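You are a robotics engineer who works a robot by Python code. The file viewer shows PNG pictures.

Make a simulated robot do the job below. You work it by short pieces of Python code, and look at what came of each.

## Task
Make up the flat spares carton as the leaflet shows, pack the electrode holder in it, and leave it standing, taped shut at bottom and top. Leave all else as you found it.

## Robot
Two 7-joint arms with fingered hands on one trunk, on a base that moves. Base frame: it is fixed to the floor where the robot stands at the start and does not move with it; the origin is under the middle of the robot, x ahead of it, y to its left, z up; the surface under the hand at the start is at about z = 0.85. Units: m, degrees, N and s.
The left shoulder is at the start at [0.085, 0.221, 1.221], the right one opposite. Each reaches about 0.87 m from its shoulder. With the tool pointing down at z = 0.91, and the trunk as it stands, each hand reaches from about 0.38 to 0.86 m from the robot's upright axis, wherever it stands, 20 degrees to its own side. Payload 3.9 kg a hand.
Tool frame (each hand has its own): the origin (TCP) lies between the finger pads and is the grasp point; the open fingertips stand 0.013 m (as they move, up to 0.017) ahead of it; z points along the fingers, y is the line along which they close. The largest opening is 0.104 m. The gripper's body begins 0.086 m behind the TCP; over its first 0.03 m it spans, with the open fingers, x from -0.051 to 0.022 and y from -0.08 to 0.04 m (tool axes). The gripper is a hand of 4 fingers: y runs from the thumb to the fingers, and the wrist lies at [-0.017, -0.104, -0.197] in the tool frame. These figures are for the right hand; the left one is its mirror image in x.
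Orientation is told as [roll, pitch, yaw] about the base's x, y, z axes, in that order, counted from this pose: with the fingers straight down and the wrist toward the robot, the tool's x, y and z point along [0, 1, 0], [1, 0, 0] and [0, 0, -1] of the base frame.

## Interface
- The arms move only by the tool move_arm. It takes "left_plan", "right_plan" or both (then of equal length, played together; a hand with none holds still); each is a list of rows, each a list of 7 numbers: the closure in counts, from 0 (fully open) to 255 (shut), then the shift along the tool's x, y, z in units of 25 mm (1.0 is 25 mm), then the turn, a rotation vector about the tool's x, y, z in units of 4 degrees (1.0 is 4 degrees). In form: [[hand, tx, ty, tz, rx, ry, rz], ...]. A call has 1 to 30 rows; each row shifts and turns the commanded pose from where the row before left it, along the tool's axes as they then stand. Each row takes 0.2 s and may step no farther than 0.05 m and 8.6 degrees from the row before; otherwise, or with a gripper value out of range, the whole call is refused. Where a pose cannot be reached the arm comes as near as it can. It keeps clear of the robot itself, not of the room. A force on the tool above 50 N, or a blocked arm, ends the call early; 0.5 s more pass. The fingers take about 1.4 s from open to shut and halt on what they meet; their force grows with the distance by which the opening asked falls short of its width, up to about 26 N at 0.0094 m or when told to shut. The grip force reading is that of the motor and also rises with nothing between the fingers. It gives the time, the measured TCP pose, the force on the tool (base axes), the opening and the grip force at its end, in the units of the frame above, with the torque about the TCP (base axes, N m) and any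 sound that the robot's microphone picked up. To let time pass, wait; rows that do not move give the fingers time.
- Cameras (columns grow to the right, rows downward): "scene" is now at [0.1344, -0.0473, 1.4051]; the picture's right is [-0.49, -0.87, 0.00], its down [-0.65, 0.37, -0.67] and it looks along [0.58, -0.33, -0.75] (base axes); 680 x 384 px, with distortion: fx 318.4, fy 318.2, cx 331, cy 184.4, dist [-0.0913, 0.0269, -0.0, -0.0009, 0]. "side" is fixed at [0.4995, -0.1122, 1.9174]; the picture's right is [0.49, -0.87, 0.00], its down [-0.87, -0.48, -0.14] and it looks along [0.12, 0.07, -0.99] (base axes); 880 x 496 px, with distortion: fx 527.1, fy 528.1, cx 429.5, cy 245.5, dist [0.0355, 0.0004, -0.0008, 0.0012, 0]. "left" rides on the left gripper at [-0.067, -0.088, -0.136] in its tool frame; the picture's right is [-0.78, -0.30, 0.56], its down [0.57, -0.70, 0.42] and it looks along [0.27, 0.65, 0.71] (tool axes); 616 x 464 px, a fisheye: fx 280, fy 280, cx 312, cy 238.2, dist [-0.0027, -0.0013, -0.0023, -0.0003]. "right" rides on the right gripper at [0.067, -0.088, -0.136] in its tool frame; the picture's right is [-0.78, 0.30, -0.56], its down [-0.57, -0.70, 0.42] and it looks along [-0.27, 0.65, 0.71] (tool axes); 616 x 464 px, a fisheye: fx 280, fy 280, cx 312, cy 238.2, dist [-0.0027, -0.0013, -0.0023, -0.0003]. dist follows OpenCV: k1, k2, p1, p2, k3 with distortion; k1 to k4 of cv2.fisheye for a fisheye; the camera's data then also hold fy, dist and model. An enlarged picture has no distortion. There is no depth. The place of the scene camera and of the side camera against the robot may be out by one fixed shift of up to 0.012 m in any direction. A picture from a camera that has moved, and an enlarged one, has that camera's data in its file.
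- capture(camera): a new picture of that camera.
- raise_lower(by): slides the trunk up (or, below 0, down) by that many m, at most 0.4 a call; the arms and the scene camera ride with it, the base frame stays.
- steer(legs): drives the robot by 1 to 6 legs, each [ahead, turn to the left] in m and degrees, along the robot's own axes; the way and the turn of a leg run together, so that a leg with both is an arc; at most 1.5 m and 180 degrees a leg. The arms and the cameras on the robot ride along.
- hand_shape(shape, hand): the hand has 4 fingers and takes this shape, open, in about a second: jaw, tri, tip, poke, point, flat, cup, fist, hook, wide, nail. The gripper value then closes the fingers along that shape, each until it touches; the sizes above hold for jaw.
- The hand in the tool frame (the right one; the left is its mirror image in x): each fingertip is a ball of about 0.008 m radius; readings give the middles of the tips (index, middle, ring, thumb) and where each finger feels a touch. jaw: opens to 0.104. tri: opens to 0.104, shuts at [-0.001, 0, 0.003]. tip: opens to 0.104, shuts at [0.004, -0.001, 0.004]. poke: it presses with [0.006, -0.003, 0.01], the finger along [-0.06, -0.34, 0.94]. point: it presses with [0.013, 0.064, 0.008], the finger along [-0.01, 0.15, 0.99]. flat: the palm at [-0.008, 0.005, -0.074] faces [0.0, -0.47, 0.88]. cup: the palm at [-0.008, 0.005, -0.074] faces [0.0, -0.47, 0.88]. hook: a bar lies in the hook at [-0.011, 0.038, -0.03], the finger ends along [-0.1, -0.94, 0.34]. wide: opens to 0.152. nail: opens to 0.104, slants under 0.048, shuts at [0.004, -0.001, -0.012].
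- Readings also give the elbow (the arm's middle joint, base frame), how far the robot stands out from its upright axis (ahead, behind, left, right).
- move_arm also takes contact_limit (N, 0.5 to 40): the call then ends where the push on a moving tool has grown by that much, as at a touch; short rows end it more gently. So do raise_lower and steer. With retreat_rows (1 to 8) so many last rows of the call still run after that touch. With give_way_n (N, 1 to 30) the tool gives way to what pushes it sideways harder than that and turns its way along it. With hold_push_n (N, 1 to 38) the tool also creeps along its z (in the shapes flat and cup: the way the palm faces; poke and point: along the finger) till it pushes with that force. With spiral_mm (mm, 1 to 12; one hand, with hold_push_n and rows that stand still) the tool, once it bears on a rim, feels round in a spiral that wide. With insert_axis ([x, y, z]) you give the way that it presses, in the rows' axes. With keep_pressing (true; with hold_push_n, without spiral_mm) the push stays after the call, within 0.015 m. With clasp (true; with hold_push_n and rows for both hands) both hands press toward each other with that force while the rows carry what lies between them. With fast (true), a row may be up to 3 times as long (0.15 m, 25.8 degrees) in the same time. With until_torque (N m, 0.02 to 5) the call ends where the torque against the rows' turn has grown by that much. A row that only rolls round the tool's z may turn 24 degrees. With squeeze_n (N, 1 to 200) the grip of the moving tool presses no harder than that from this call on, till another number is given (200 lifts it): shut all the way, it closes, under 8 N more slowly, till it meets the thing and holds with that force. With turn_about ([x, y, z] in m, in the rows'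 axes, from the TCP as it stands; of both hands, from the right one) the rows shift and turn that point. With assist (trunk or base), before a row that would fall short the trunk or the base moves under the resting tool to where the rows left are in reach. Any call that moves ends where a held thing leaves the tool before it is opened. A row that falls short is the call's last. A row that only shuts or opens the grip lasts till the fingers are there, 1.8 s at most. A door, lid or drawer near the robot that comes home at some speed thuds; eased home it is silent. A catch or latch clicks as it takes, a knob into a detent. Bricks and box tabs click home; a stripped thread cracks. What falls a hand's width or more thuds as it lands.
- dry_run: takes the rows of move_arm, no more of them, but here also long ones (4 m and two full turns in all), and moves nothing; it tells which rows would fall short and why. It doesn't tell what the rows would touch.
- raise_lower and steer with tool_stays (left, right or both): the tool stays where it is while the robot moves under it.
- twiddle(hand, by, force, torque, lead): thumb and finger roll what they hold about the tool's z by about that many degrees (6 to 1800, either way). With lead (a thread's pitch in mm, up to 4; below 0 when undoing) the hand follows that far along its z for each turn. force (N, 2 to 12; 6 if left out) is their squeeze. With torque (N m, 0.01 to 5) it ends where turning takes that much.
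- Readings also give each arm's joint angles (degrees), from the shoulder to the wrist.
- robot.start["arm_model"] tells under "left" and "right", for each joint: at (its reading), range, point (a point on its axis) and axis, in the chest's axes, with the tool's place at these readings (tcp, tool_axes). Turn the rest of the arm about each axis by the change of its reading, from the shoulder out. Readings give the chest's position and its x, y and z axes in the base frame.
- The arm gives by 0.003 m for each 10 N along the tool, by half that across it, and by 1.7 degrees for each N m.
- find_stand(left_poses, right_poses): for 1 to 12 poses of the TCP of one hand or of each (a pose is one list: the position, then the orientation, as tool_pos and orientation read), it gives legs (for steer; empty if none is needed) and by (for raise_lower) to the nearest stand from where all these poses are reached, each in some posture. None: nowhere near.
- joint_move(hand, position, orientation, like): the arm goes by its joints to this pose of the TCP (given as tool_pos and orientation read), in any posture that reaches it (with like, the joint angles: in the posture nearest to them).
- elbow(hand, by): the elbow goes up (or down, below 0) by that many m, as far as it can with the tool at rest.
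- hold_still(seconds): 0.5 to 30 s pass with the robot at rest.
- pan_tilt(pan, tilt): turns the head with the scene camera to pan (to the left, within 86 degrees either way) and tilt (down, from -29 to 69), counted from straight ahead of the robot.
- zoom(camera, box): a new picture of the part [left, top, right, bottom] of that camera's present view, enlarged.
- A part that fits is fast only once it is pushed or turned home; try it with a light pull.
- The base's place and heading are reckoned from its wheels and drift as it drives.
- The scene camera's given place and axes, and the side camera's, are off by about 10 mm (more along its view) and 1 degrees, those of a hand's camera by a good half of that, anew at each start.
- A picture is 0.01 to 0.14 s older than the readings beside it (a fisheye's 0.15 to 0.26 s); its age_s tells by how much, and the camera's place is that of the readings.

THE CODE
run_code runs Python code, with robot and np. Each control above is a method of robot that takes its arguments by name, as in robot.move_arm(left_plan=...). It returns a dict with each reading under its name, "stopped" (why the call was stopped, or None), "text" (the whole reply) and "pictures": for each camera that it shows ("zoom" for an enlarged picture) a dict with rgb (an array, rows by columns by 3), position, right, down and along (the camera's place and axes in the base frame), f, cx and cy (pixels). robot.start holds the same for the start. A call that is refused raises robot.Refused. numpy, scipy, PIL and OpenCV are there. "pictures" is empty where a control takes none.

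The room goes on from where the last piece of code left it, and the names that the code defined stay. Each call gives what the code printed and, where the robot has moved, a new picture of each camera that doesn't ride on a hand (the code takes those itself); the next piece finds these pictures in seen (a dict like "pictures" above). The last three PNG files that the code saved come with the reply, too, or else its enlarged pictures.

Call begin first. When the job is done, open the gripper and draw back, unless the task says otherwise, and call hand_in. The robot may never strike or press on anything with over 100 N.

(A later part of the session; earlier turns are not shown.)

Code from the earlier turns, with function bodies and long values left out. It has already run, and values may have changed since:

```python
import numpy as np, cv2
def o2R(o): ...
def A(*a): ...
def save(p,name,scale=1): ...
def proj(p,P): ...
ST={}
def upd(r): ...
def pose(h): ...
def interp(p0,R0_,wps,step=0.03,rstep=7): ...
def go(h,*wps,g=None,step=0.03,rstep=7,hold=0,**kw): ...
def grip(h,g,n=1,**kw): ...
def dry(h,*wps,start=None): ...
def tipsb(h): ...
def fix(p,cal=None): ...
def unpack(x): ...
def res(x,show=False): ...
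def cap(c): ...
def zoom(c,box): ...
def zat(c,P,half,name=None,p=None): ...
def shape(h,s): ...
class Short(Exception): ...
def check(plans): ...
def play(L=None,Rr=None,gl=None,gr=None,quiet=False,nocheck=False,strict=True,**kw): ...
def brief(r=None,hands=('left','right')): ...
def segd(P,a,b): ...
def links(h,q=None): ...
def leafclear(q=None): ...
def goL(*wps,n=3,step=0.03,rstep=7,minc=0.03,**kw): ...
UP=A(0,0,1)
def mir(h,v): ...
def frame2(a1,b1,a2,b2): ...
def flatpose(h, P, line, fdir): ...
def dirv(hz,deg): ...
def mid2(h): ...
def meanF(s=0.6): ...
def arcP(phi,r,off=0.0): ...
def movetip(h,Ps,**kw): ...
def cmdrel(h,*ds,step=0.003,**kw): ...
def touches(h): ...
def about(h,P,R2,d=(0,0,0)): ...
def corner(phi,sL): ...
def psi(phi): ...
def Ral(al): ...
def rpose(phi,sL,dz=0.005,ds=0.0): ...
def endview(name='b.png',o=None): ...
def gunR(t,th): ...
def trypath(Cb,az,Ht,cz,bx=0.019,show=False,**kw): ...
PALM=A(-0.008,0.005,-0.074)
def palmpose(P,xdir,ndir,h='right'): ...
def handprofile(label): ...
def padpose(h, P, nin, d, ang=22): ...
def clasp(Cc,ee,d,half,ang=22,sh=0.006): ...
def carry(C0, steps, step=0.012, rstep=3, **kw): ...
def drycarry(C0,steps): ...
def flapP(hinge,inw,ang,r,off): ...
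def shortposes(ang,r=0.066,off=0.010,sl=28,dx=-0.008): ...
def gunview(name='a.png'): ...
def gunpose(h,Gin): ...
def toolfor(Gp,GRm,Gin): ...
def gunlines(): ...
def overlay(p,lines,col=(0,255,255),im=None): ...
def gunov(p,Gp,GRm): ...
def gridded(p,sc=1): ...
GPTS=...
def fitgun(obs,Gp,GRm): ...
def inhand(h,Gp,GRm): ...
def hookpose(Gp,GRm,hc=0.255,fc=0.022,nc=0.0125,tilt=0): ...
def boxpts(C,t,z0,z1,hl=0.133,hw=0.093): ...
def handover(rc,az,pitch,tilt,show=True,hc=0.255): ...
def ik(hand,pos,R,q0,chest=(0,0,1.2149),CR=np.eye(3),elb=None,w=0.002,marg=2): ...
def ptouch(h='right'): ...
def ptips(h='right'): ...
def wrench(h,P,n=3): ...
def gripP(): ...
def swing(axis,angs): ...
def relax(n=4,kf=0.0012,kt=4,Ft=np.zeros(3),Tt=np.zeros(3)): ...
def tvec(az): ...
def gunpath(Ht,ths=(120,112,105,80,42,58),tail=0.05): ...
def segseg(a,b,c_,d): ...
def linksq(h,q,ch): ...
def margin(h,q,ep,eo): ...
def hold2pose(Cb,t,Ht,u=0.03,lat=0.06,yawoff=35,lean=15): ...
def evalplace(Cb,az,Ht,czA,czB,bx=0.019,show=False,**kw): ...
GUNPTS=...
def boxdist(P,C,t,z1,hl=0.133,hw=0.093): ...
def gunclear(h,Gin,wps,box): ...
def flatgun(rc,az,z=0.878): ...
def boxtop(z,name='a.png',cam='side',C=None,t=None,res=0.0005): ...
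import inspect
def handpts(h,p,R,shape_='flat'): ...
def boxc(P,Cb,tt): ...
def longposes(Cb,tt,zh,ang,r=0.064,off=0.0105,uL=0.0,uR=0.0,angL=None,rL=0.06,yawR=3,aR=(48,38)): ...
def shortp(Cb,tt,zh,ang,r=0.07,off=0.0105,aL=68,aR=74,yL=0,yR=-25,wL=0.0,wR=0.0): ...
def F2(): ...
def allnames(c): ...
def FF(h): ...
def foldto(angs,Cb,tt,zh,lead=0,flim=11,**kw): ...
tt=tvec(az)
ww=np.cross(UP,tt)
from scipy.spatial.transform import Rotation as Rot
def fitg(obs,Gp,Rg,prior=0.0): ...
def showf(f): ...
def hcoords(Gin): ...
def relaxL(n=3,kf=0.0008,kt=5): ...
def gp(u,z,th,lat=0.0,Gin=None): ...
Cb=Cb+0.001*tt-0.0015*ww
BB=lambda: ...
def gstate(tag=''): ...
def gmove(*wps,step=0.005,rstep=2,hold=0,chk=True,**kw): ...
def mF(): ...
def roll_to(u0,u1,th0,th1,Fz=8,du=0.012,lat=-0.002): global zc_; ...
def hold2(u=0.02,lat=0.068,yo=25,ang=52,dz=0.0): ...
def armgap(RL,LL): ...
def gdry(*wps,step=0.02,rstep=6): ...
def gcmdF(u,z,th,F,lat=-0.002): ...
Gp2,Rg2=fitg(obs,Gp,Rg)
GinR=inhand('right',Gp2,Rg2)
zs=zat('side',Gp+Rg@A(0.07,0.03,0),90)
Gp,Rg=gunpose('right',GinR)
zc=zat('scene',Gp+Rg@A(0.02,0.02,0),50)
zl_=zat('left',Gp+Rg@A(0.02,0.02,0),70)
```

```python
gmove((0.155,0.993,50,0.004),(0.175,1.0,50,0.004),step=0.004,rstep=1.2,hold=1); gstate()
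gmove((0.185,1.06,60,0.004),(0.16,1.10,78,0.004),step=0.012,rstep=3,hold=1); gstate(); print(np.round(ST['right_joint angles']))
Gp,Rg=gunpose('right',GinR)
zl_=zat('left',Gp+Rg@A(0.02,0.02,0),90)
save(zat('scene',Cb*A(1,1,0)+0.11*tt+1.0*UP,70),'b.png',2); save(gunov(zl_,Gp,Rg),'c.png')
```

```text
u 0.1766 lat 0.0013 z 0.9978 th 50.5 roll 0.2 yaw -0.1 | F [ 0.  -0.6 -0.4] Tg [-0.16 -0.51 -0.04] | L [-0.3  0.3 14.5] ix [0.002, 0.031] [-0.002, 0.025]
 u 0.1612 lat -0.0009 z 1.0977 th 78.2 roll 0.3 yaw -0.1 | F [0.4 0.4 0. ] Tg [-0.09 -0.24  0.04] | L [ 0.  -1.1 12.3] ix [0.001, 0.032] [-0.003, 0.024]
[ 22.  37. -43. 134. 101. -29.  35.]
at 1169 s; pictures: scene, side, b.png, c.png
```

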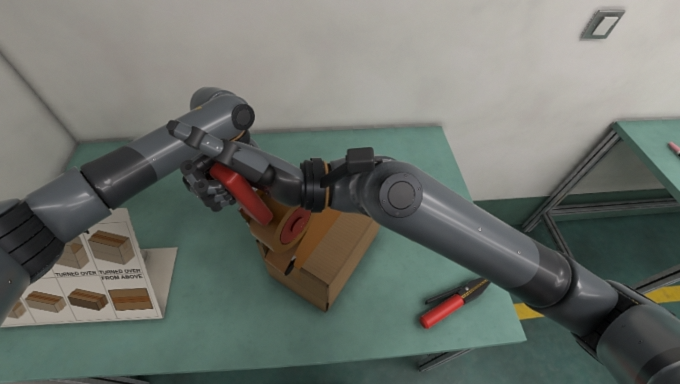

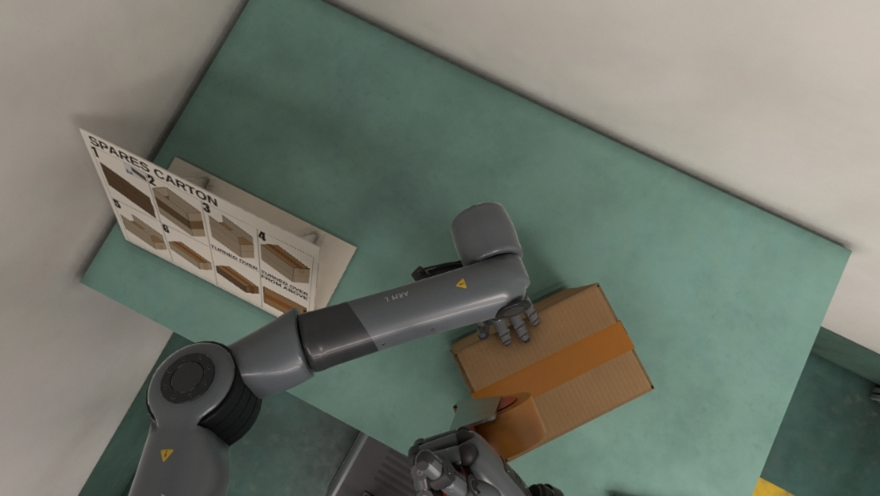

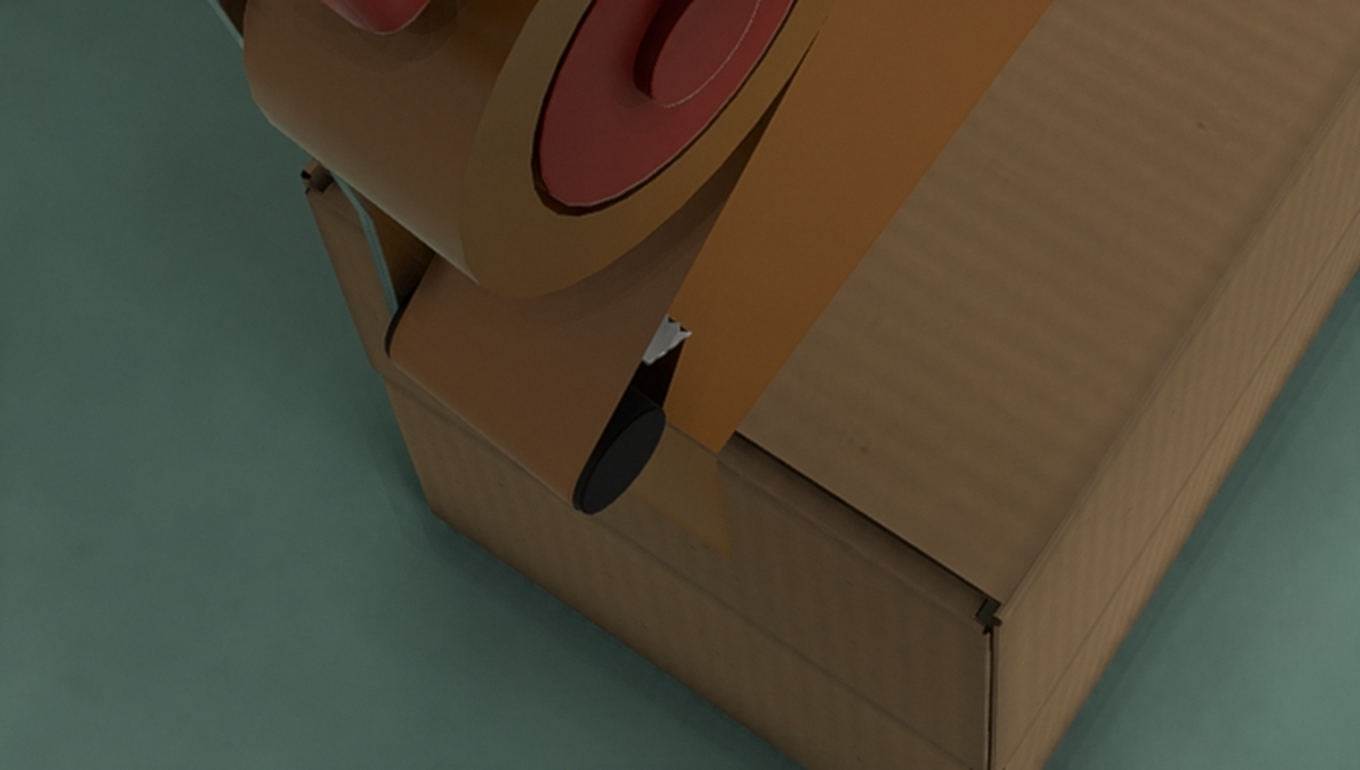

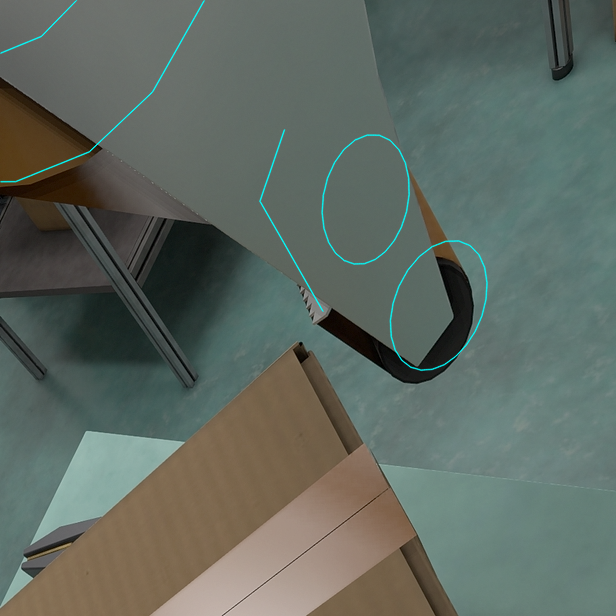

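```python
try:
    go('right',gp(0.08,1.11,90),gp(-0.05,1.12,96),gp(-0.16,1.14,98),step=0.025,rstep=4,quiet=True)
    pl,Rl=pose('left')
    goL((pl+0.02*UP,Rl),(pl+0.08*UP-0.02*ww,Rl),step=0.01)
except Short as e: print('short',e)
upd(robot.hold_still(seconds=1.5)); print(ST.get('heard'))
boxtop(1.043,'a.png',C=Cb,t=tt)
save(zat('scene',Cb*A(1,1,0)+0.03*tt+1.0*UP,110),'b.png',2)
print(ptouch())
```

```text
t=1178.0 stopped=None
 left p=[0.5952, -0.141, 1.1393] o=[0.8, 18.1, -114.5] F=[-0.1, -0.6, 0.2] T=[-0.02, -0.02, -0.03] gap=0.0002 gf=0.0 q=[49.7, 44.6, -47.7, 88.5, 82.8, -87.1, -70.5] elb=[0.3165, 0.0635, 1.3668]
  | right_touch: [[0.0083, -0.0077, -0.0512], [-0.0107, -0.0082, -0.0551], [-0.0297, -0.0081, -0.059], [0.0217, -0.0075, -0.0713]]
clear [np.float64(0.243), np.float64(0.202), np.float64(0.219), np.float64(0.211)]
snap
[[0.016, -0.001, 0.026], [-0.002, -0.003, 0.023], [-0.021, -0.004, 0.019], [0.03, -0.01, 0.009]]
at 1179 s; pictures: scene, side, a.png, b.png
```

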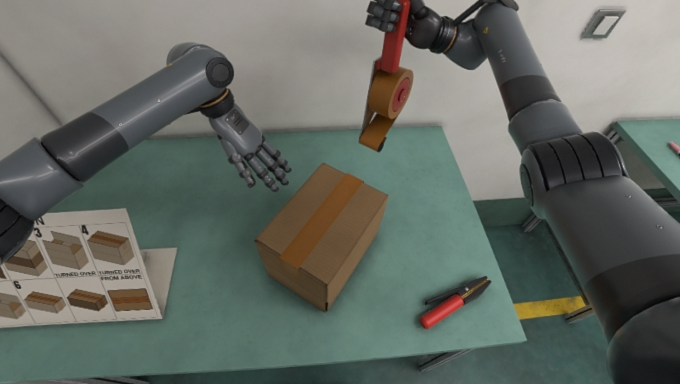

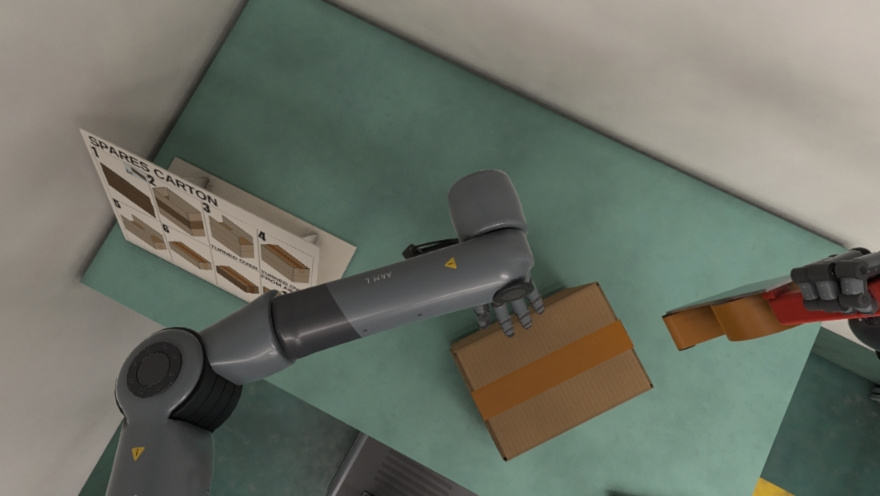

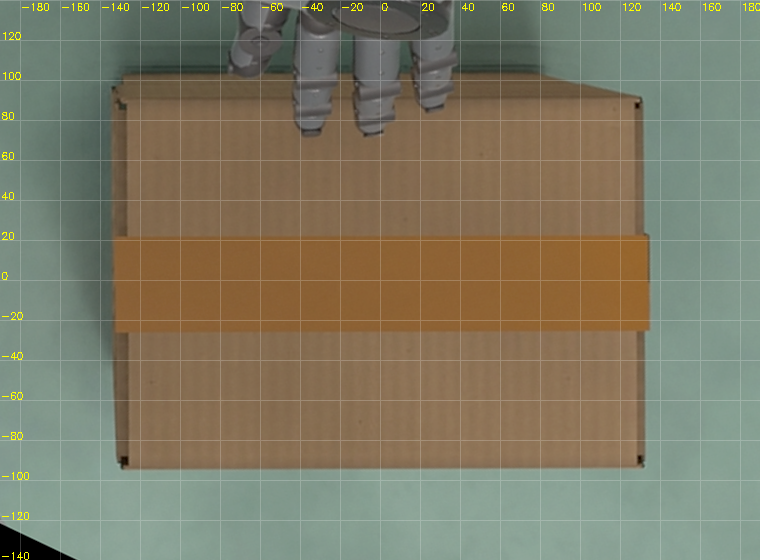

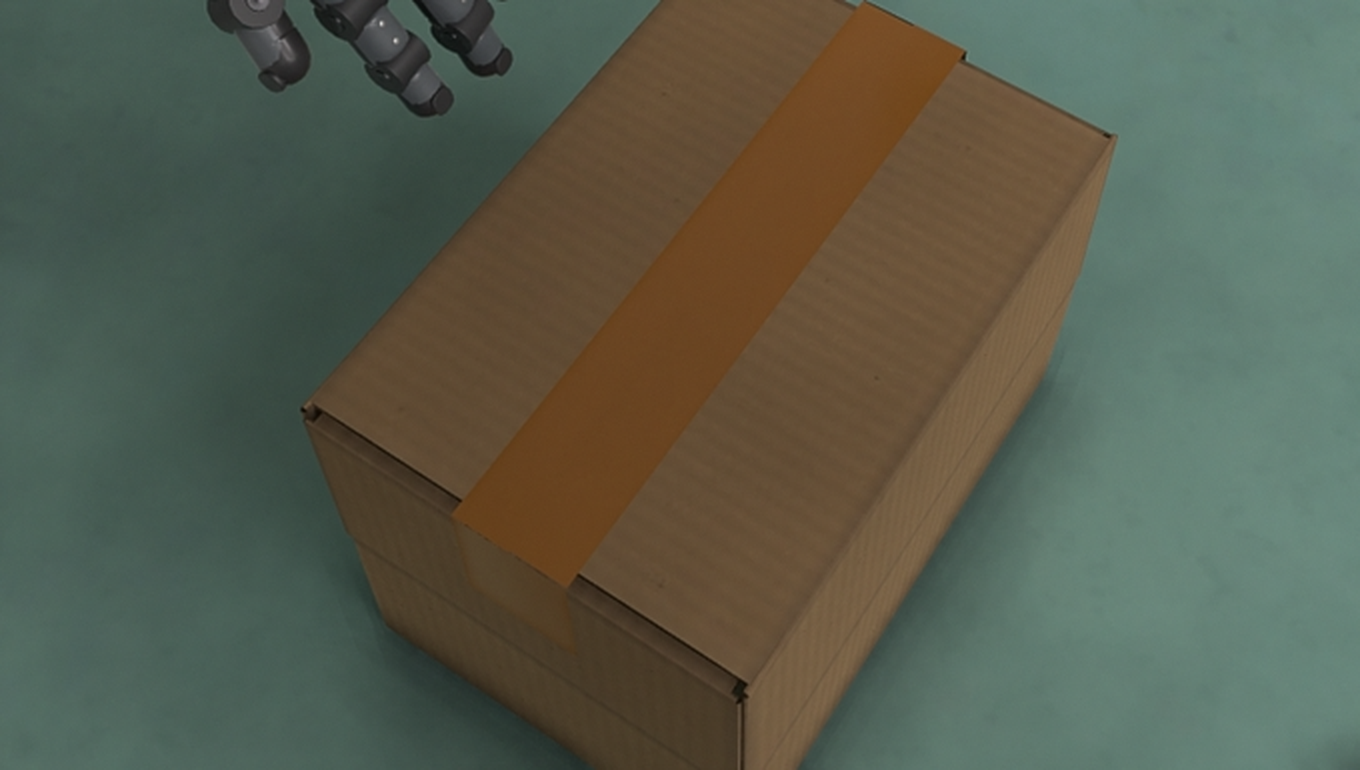

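```python
GinL0=(A(-0.097,-0.056,0.002),np.eye(3))
LHo=(A(0.482,-0.205,1.22),o2R([46.6,5.3,-61.7]))
shape('left','wide')
try:
    goL((A(0.55,-0.19,1.2),o2R([20,10,-85])),LHo)
    grip('left',5,1,quiet=True)
    pl,Rl=pose('left'); GpT=pl+Rl@GinL0[0]; RgT=Rl
    RT=toolfor(GpT,RgT,GinR); zl=Rl[:,2]; hh=Rl[:,0]
    far=(RT[0]+0.07*zl+0.07*hh+A(0.03,0,0.01),RT[1])
    pr,Rq=pose('right')
    Rm=Rot.from_rotvec(0.5*Rot.from_matrix(far[1]@Rq.T).as_rotvec()).as_matrix()@Rq
    w1=toolfor(A(0.65,-0.24,1.16),Rm@GinR[1],GinR)
    print(gunclear('right',GinR,[w1,far],(Cb,tt,1.045)))
    go('right',w1,far,step=0.025,rstep=4)
except Short as e: print('short',e)
Gp,Rg=gunpose('right',GinR)
zs=zat('side',Gp+Rg@A(0.10,0.03,0),100); zc=zat('scene',Gp+Rg@A(0.10,0.03,0),120); pl_=cap('left')
save(gunov(zs,Gp,Rg),'a.png'); save(gunov(zc,Gp,Rg),'b.png',2); save(gunov(pl_,Gp,Rg),'c.png',2)
for n_,p_ in (('left',pl_),('side',zs),('scene',zc)):
    print(n_,{k:np.round(proj(p_,Gp+Rg@v)).ravel().tolist() for k,v in GPTS.items()})
```

```text
t=1184.9 stopped=None
 left p=[0.4828, -0.2068, 1.2203] o=[46.6, 5.2, -61.6] F=[-0.8, 0.4, 0.5] T=[0.01, -0.02, 0.0] gap=0.151 gf=0.1 q=[16.9, 50.9, -54.5, 142.0, -4.1, -74.7, -2.0] elb=[0.1838, 0.1163, 1.2903]
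  | right_touch: [[0.0082, -0.0079, -0.0505], [-0.0096, -0.0086, -0.0555], [-0.0296, -0.0086, -0.059], [0.0208, -0.008, -0.0715]]
clear [np.float64(0.296), np.float64(0.284), np.float64(0.306), np.float64(0.346)]
t=1185.6 stopped=None
 left p=[0.4833, -0.2067, 1.2201] o=[46.6, 5.2, -61.6] F=[-0.4, 0.7, 0.3] T=[-0.01, -0.01, 0.01] gap=0.1487 gf=0.0 q=[17.0, 50.9, -54.5, 142.0, -4.0, -74.7, -2.0] elb=[0.1806, 0.1187, 1.29]
  | left_mean force: [-0.09, -0.1, 0.1]
  | right_mean force: [-0.14, -0.07, -4.06]
  | right_touch: [[0.0083, -0.0085, -0.0518], [-0.0099, -0.0078, -0.0551], [-0.0288, -0.0086, -0.0597], [0.0197, -0.0073, -0.0713]]
gun clearance: box 0.083 leaflet 0.193 lowest 1.128
(np.float64(0.08286997137959447), np.float64(0.1927956971840805), np.float64(1.1277270987362753))
short right hand would fall short: row 11 (row 11: the arm is stretched; short by 0.02 m and 2.0 degrees; another posture of the arm reaches the last pose; with assist the robot looks for a place from which the rows are in reach)
left {'rt': [283.0, 140.0], 'rb': [285.0, 173.0], 'he': [109.0, 176.0], 'hf': [180.0, 161.0], 'pc': [179.0, 184.0], 'bt': [273.0, 142.0], 'bb': [275.0, 172.0], 'hub': [216.0, 146.0], 'hb': [112.0, 194.0]}
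side {'rt': [202.0, 387.0], 'rb': [126.0, 245.0], 'he': [1140.0, 238.0], 'hf': [646.0, 281.0], 'pc': [728.0, 65.0], 'bt': [289.0, 350.0], 'bb': [212.0, 207.0], 'hub': [592.0, 299.0], 'hb': [1060.0, 105.0]}
scene {'rt': [322.0, 337.0], 'rb': [269.0, 313.0], 'he': [420.0, -81.0], 'hf': [370.0, 128.0], 'pc': [348.0, 72.0], 'bt': [339.0, 310.0], 'bb': [286.0, 287.0], 'hub': [386.0, 194.0], 'hb': [374.0, -93.0]}
at 1186 s; pictures: scene, side, a.png, b.png, c.png
```

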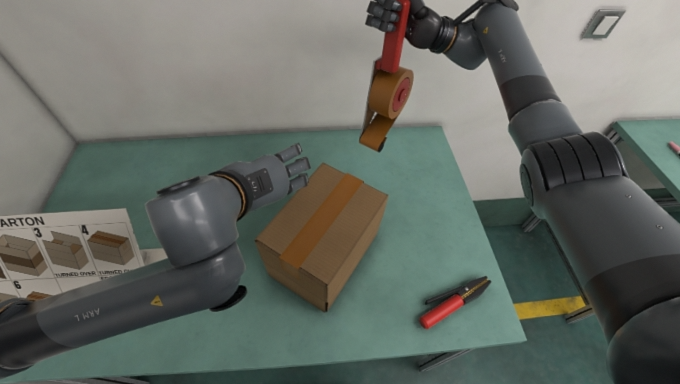

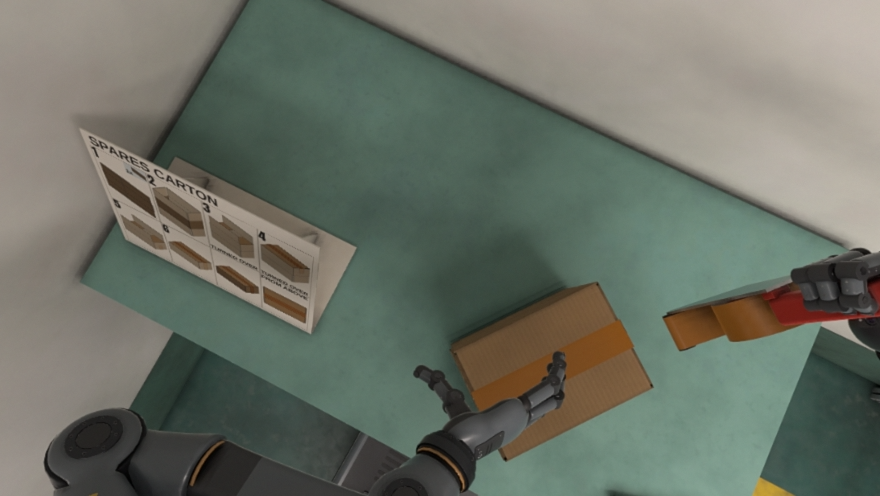

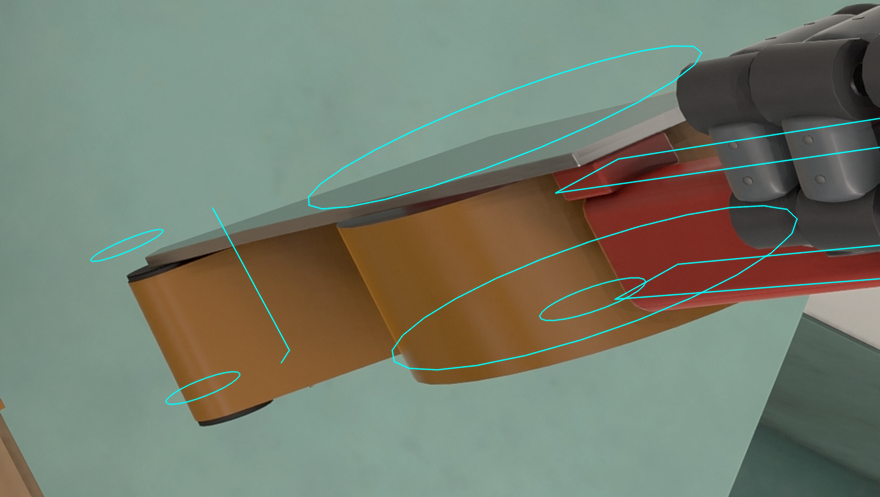

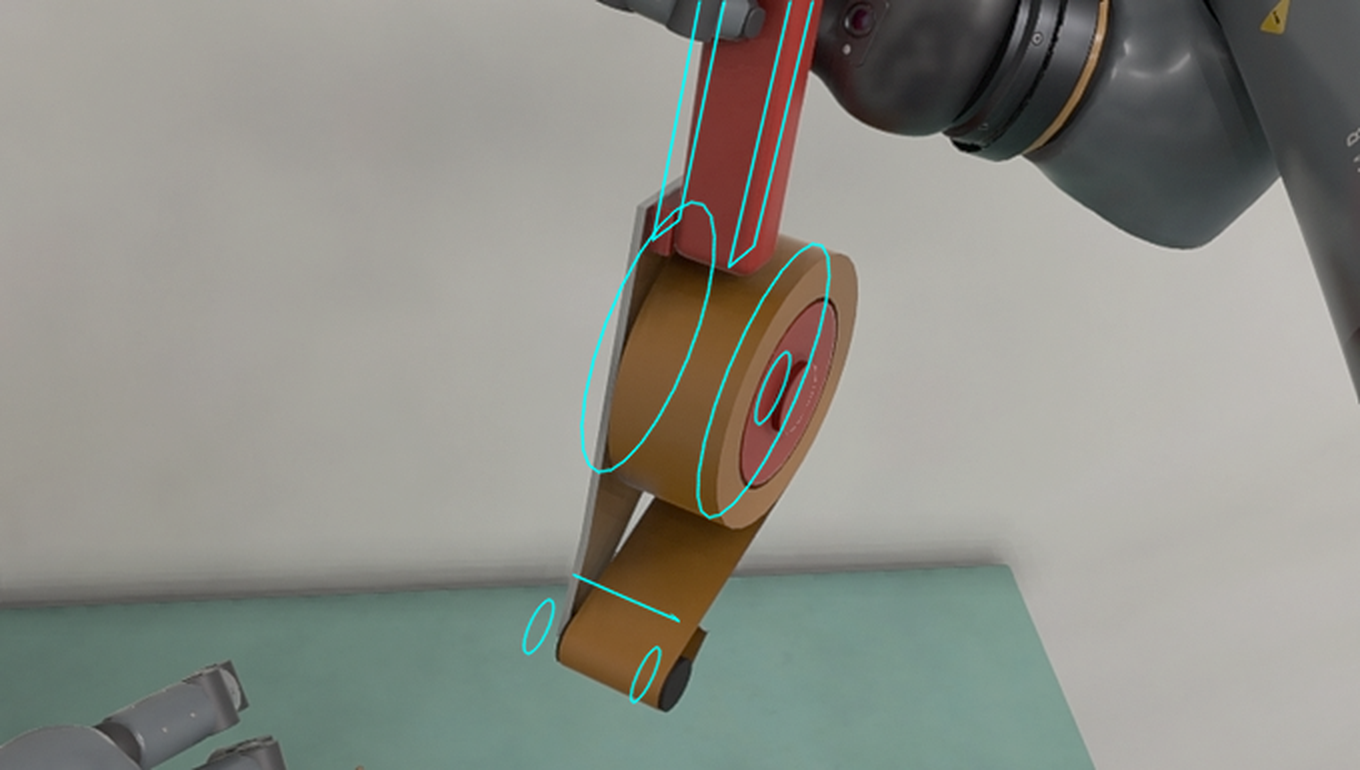

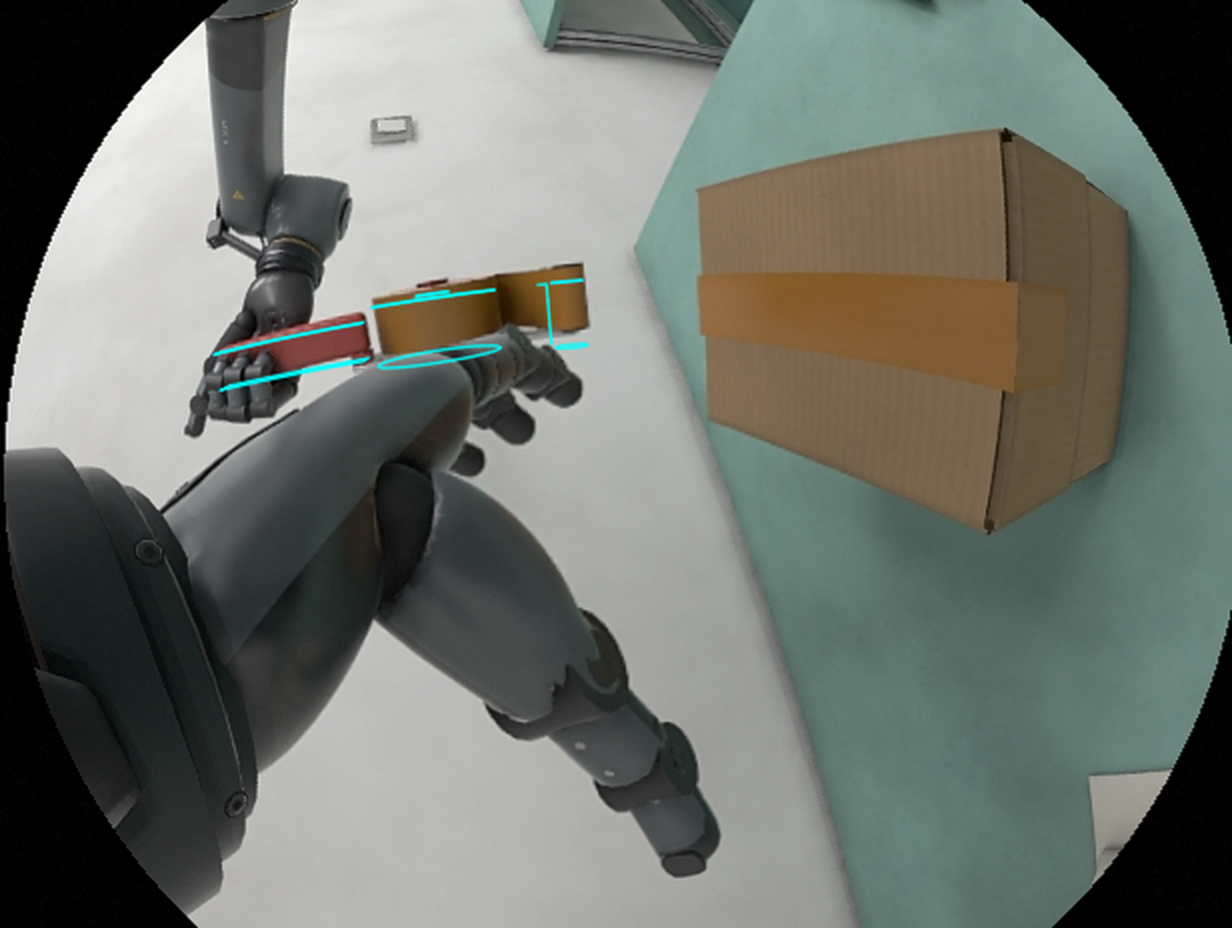

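```python
obs=[(zc,'rt',(338.5,342)),(zc,'bt',(353,315.5)),(zc,'hub',(401.5,198.5)),(zc,'hf',(381.5,133)),(zc,'rb',(285,320)),
(zs,'rb',(165,268)),(zs,'rt',(236,412)),(zs,(0.1636,0.0205,-0.015),(640,311)),(zs,(0.1636,0.0205,0.015),(584,210)),(pl_,'rt',(284,132)),(pl_,'hub',(216,141)),(pl_,'hf',(182.5,157))]
Gp2,Rg2=fitg(obs,Gp,Rg)
GinR=inhand('right',Gp2,Rg2); print(hcoords(GinR))
try:
    RT=toolfor(GpT,RgT,GinR)
    far=(RT[0]+0.065*zl+0.06*hh+A(0.015,-0.005,0.01),RT[1])
    pr,Rq=pose('right')
    Rm=Rot.from_rotvec(0.5*Rot.from_matrix(far[1]@Rq.T).as_rotvec()).as_matrix()@Rq
    w1=toolfor(A(0.645,-0.24,1.16),Rm@GinR[1],GinR)
    print(gunclear('right',GinR,[w1,far],(Cb,tt,1.045)))
    go('right',w1,far,step=0.025,rstep=4)
except Short as e: print('short',e)
Gp,Rg=gunpose('right',GinR)
zs=zat('side',Gp+Rg@A(0.10,0.03,0),100); zc=zat('scene',Gp+Rg@A(0.10,0.03,0),120); pl_=cap('left')
save(gunov(zs,Gp,Rg),'a.png'); save(gunov(zc,Gp,Rg),'b.png',2); save(gunov(pl_,Gp,Rg),'c.png',2)
```

```text
res mm [[0.4, -0.5], [2.3, -0.9], [-0.6, -0.4], [0.8, -0.5], [0.9, -1.5], [-2.3, 0.1], [-0.8, -0.0], [-0.3, 0.4], [-1.4, -1.4], [-1.0, 0.8], [1.5, -1.1], [-0.1, -1.5]] d [ -0.6 -14.5  -5.3] rot [-2.1  1.  -1.4]
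([[0.0237, -0.0045, 0.0086], [-0.048, -0.0211, 0.0007]], [[0.97, 0.16, -0.19], [0.23, -0.23, 0.95], [0.11, -0.96, -0.26]])
gun clearance: box 0.079 leaflet 0.201 lowest 1.122
(np.float64(0.07874436810892631), np.float64(0.20108448933473988), np.float64(1.1224873598212892))
short right hand would fall short: row 11 (row 11: the arm is stretched; short by 0.022 m and 2.0 degrees; another posture of the arm reaches the last pose; with assist the robot looks for a place from which the rows are in reach)
at 1186 s; pictures: scene, side, a.png, b.png, c.png
```

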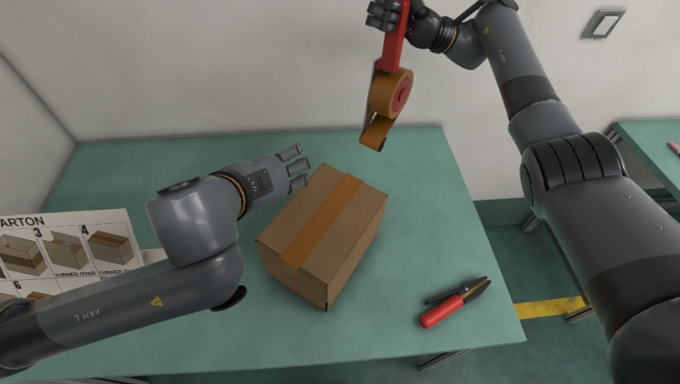

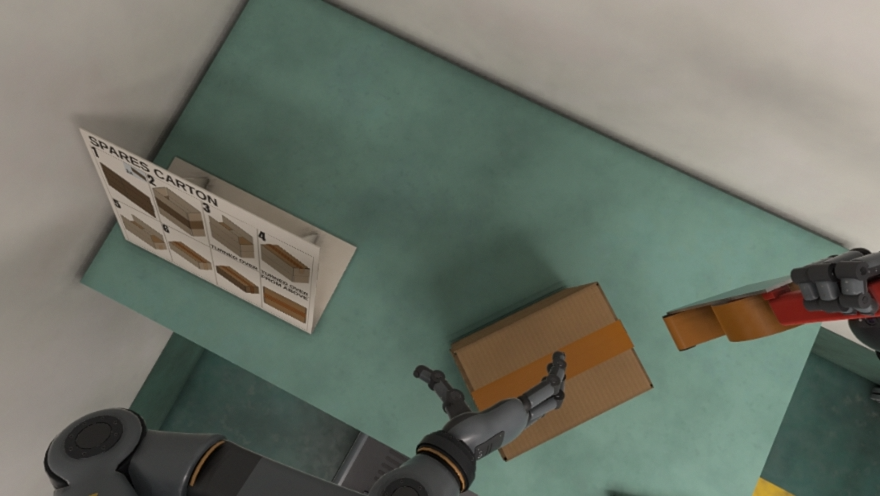

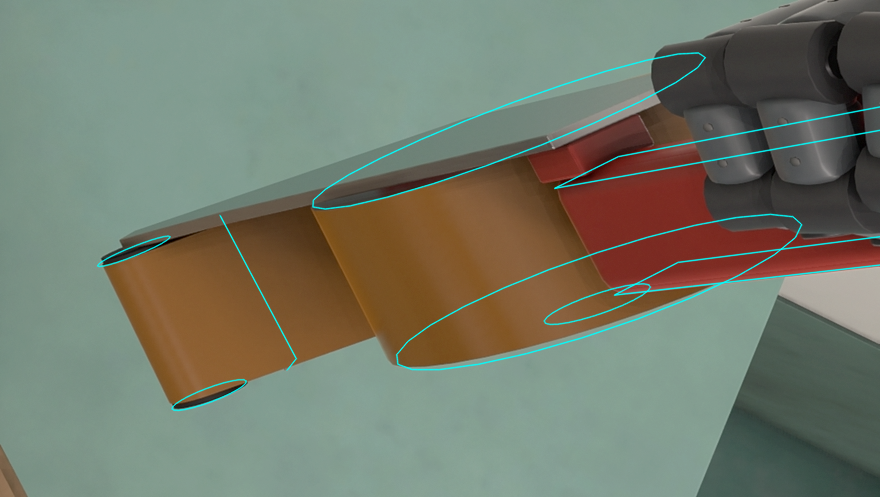

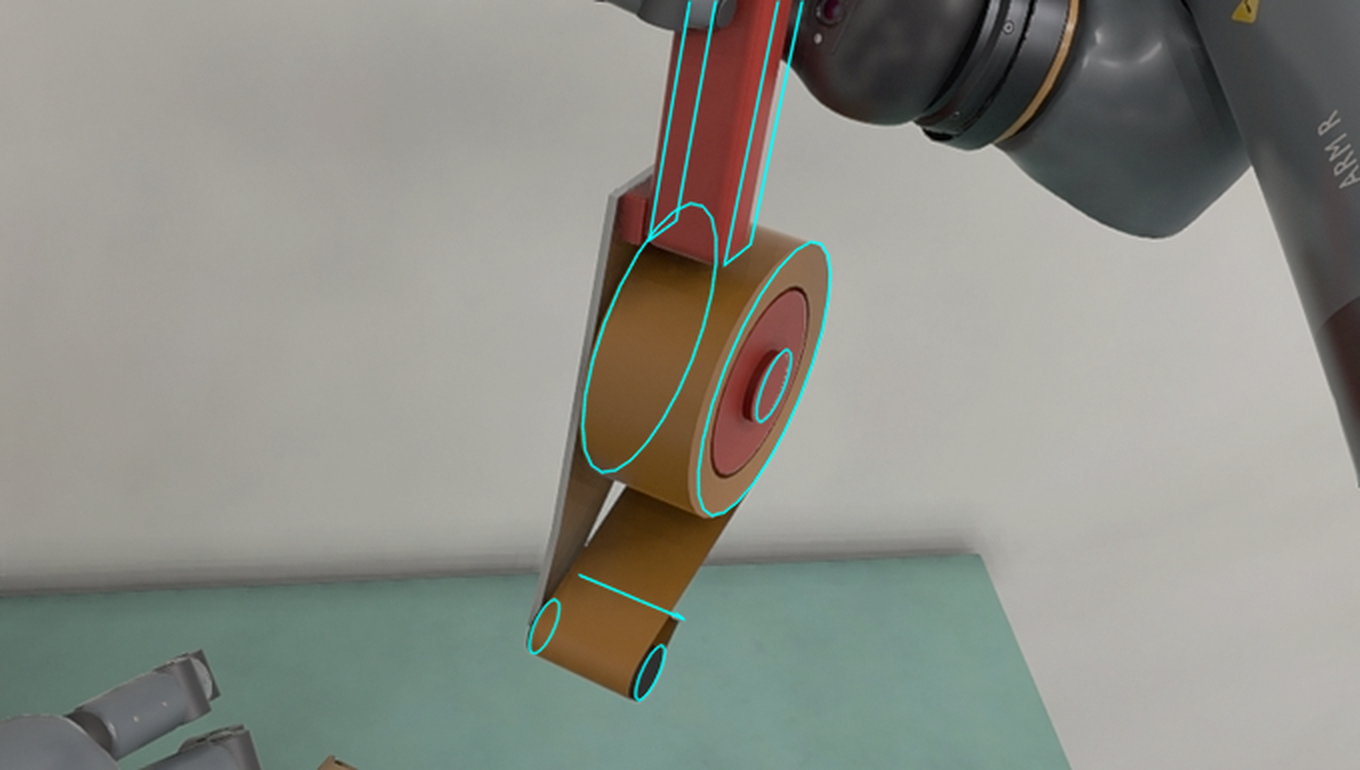

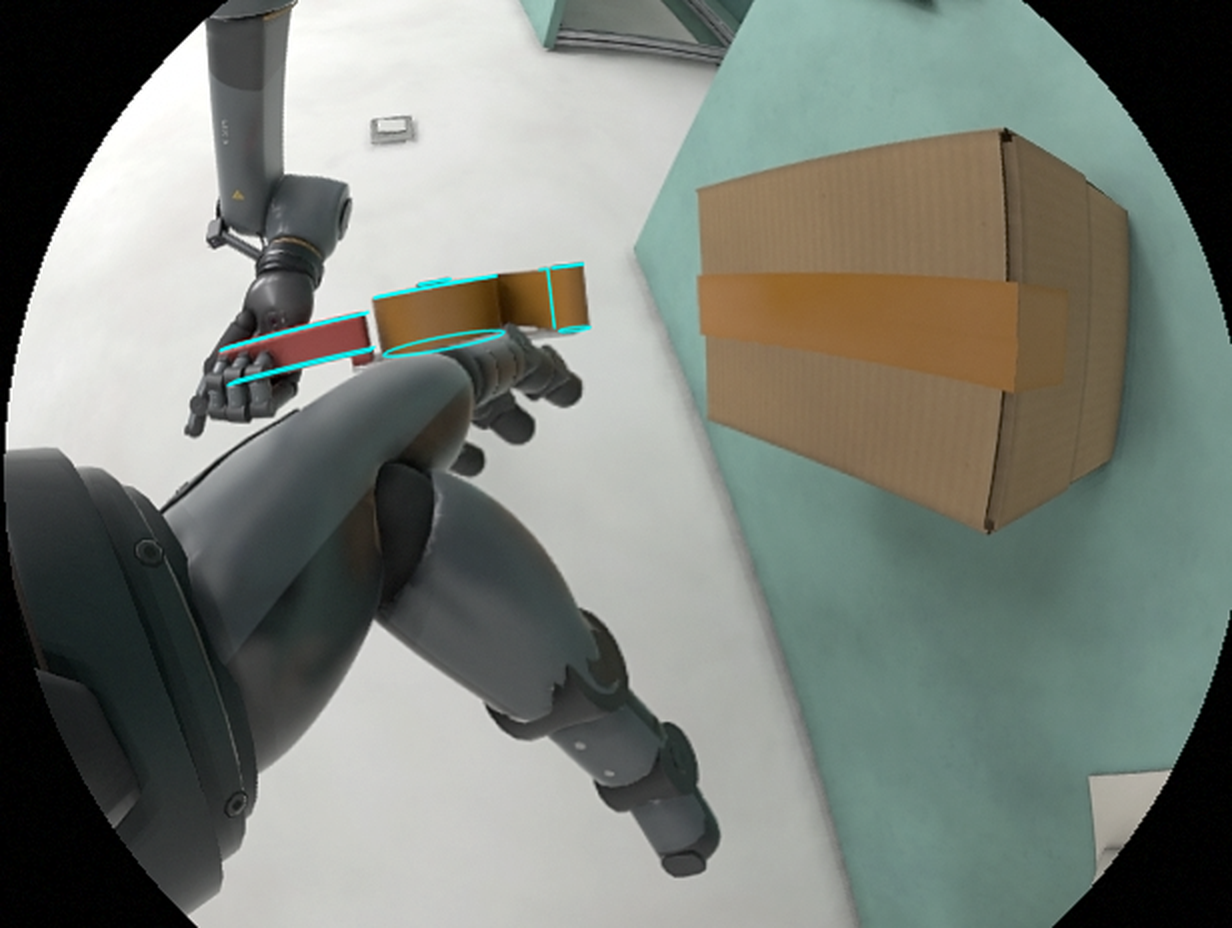

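```python
def gunhand(wps,Gin,h='right',other='left'):
    P=interp(*pose(h),wps,0.015,4); T_=tipsb(other); po,Ro=pose(other)
    base=po+Ro@(PALM*A(-1 if other=='left' else 1,1,1))
    pts=np.vstack([T_,(T_+base)/2+0.02*(T_-po)/np.linalg.norm(T_-po,axis=1)[:,None],base])
    out=[]
    for p,R in P:
        g=(GUNPTS@Gin[1].T+Gin[0])@R.T+p
        out.append(np.linalg.norm(g[:,None]-pts[None],axis=2).min())
    return np.round(out,3)
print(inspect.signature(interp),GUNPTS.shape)
for mx in (0.61,0.59):
    w1=toolfor(A(mx,-0.24,1.15),Rm@GinR[1],GinR)
    try: print(gunhand([w1,far],GinR))
    except Exception as e: print('err',e)
    print(dry('right',w1,far)['text'][:150])
```

```text
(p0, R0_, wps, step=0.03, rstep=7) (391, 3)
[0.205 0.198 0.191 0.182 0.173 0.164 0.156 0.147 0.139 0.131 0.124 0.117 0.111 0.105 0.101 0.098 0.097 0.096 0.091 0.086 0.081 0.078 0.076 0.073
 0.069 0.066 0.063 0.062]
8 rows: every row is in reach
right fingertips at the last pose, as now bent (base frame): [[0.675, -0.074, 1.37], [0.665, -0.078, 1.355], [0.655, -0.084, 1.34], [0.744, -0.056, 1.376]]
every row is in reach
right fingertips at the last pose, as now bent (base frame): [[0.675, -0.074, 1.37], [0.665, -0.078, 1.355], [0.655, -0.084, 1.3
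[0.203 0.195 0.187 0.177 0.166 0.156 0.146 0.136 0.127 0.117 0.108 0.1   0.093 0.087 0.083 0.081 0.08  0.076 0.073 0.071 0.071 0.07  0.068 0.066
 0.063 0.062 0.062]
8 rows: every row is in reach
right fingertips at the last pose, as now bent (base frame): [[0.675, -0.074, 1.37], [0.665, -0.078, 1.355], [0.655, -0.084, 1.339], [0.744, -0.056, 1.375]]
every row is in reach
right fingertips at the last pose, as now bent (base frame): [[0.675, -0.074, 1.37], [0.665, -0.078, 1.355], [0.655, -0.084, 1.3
at 1186 s; pictures: scene, side
```

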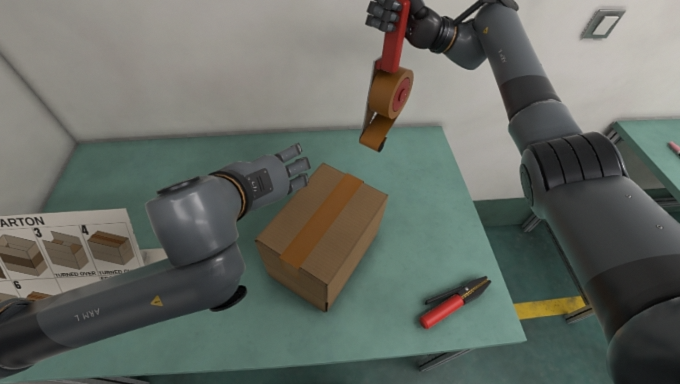

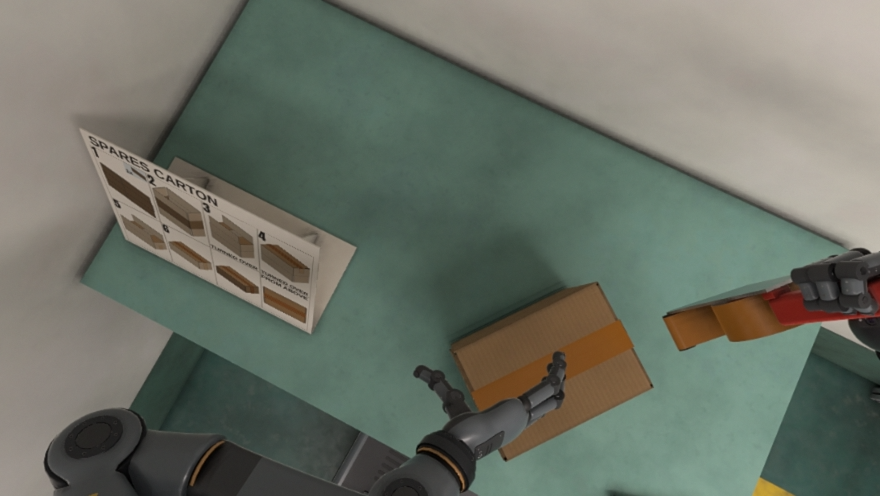

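```python
w1=toolfor(A(0.60,-0.24,1.15),Rm@GinR[1],GinR)
try: go('right',w1,far,step=0.025,rstep=4)
except Short as e: print('short',e)
Gp,Rg=gunpose('right',GinR)
zs=zat('side',Gp+Rg@A(0.10,0.03,0),100); zc=zat('scene',Gp+Rg@A(0.10,0.03,0),120); pl_=cap('left')
save(gunov(zs,Gp,Rg),'a.png'); save(gunov(zc,Gp,Rg),'b.png',2); save(gunov(pl_,Gp,Rg),'c.png',2)
```

```text
t=1189.6 stopped=None
 right p=[0.6705, -0.0269, 1.3627] o=[96.6, 33.9, 15.1] F=[0.0, -0.8, -5.3] T=[0.54, -0.3, -0.01] gap=0.0011 gf=26.3 q=[76.0, 15.7, -67.4, 67.7, 95.8, -15.7, 100.0] elb=[0.3919, -0.5139, 1.4206]
  | right_touch: [[0.0078, -0.0083, -0.0507], [-0.0096, -0.0078, -0.0545], [-0.0293, -0.0083, -0.0594], [0.0212, -0.0079, -0.0722]]
at 1190 s; pictures: scene, side, a.png, b.png, c.png
```

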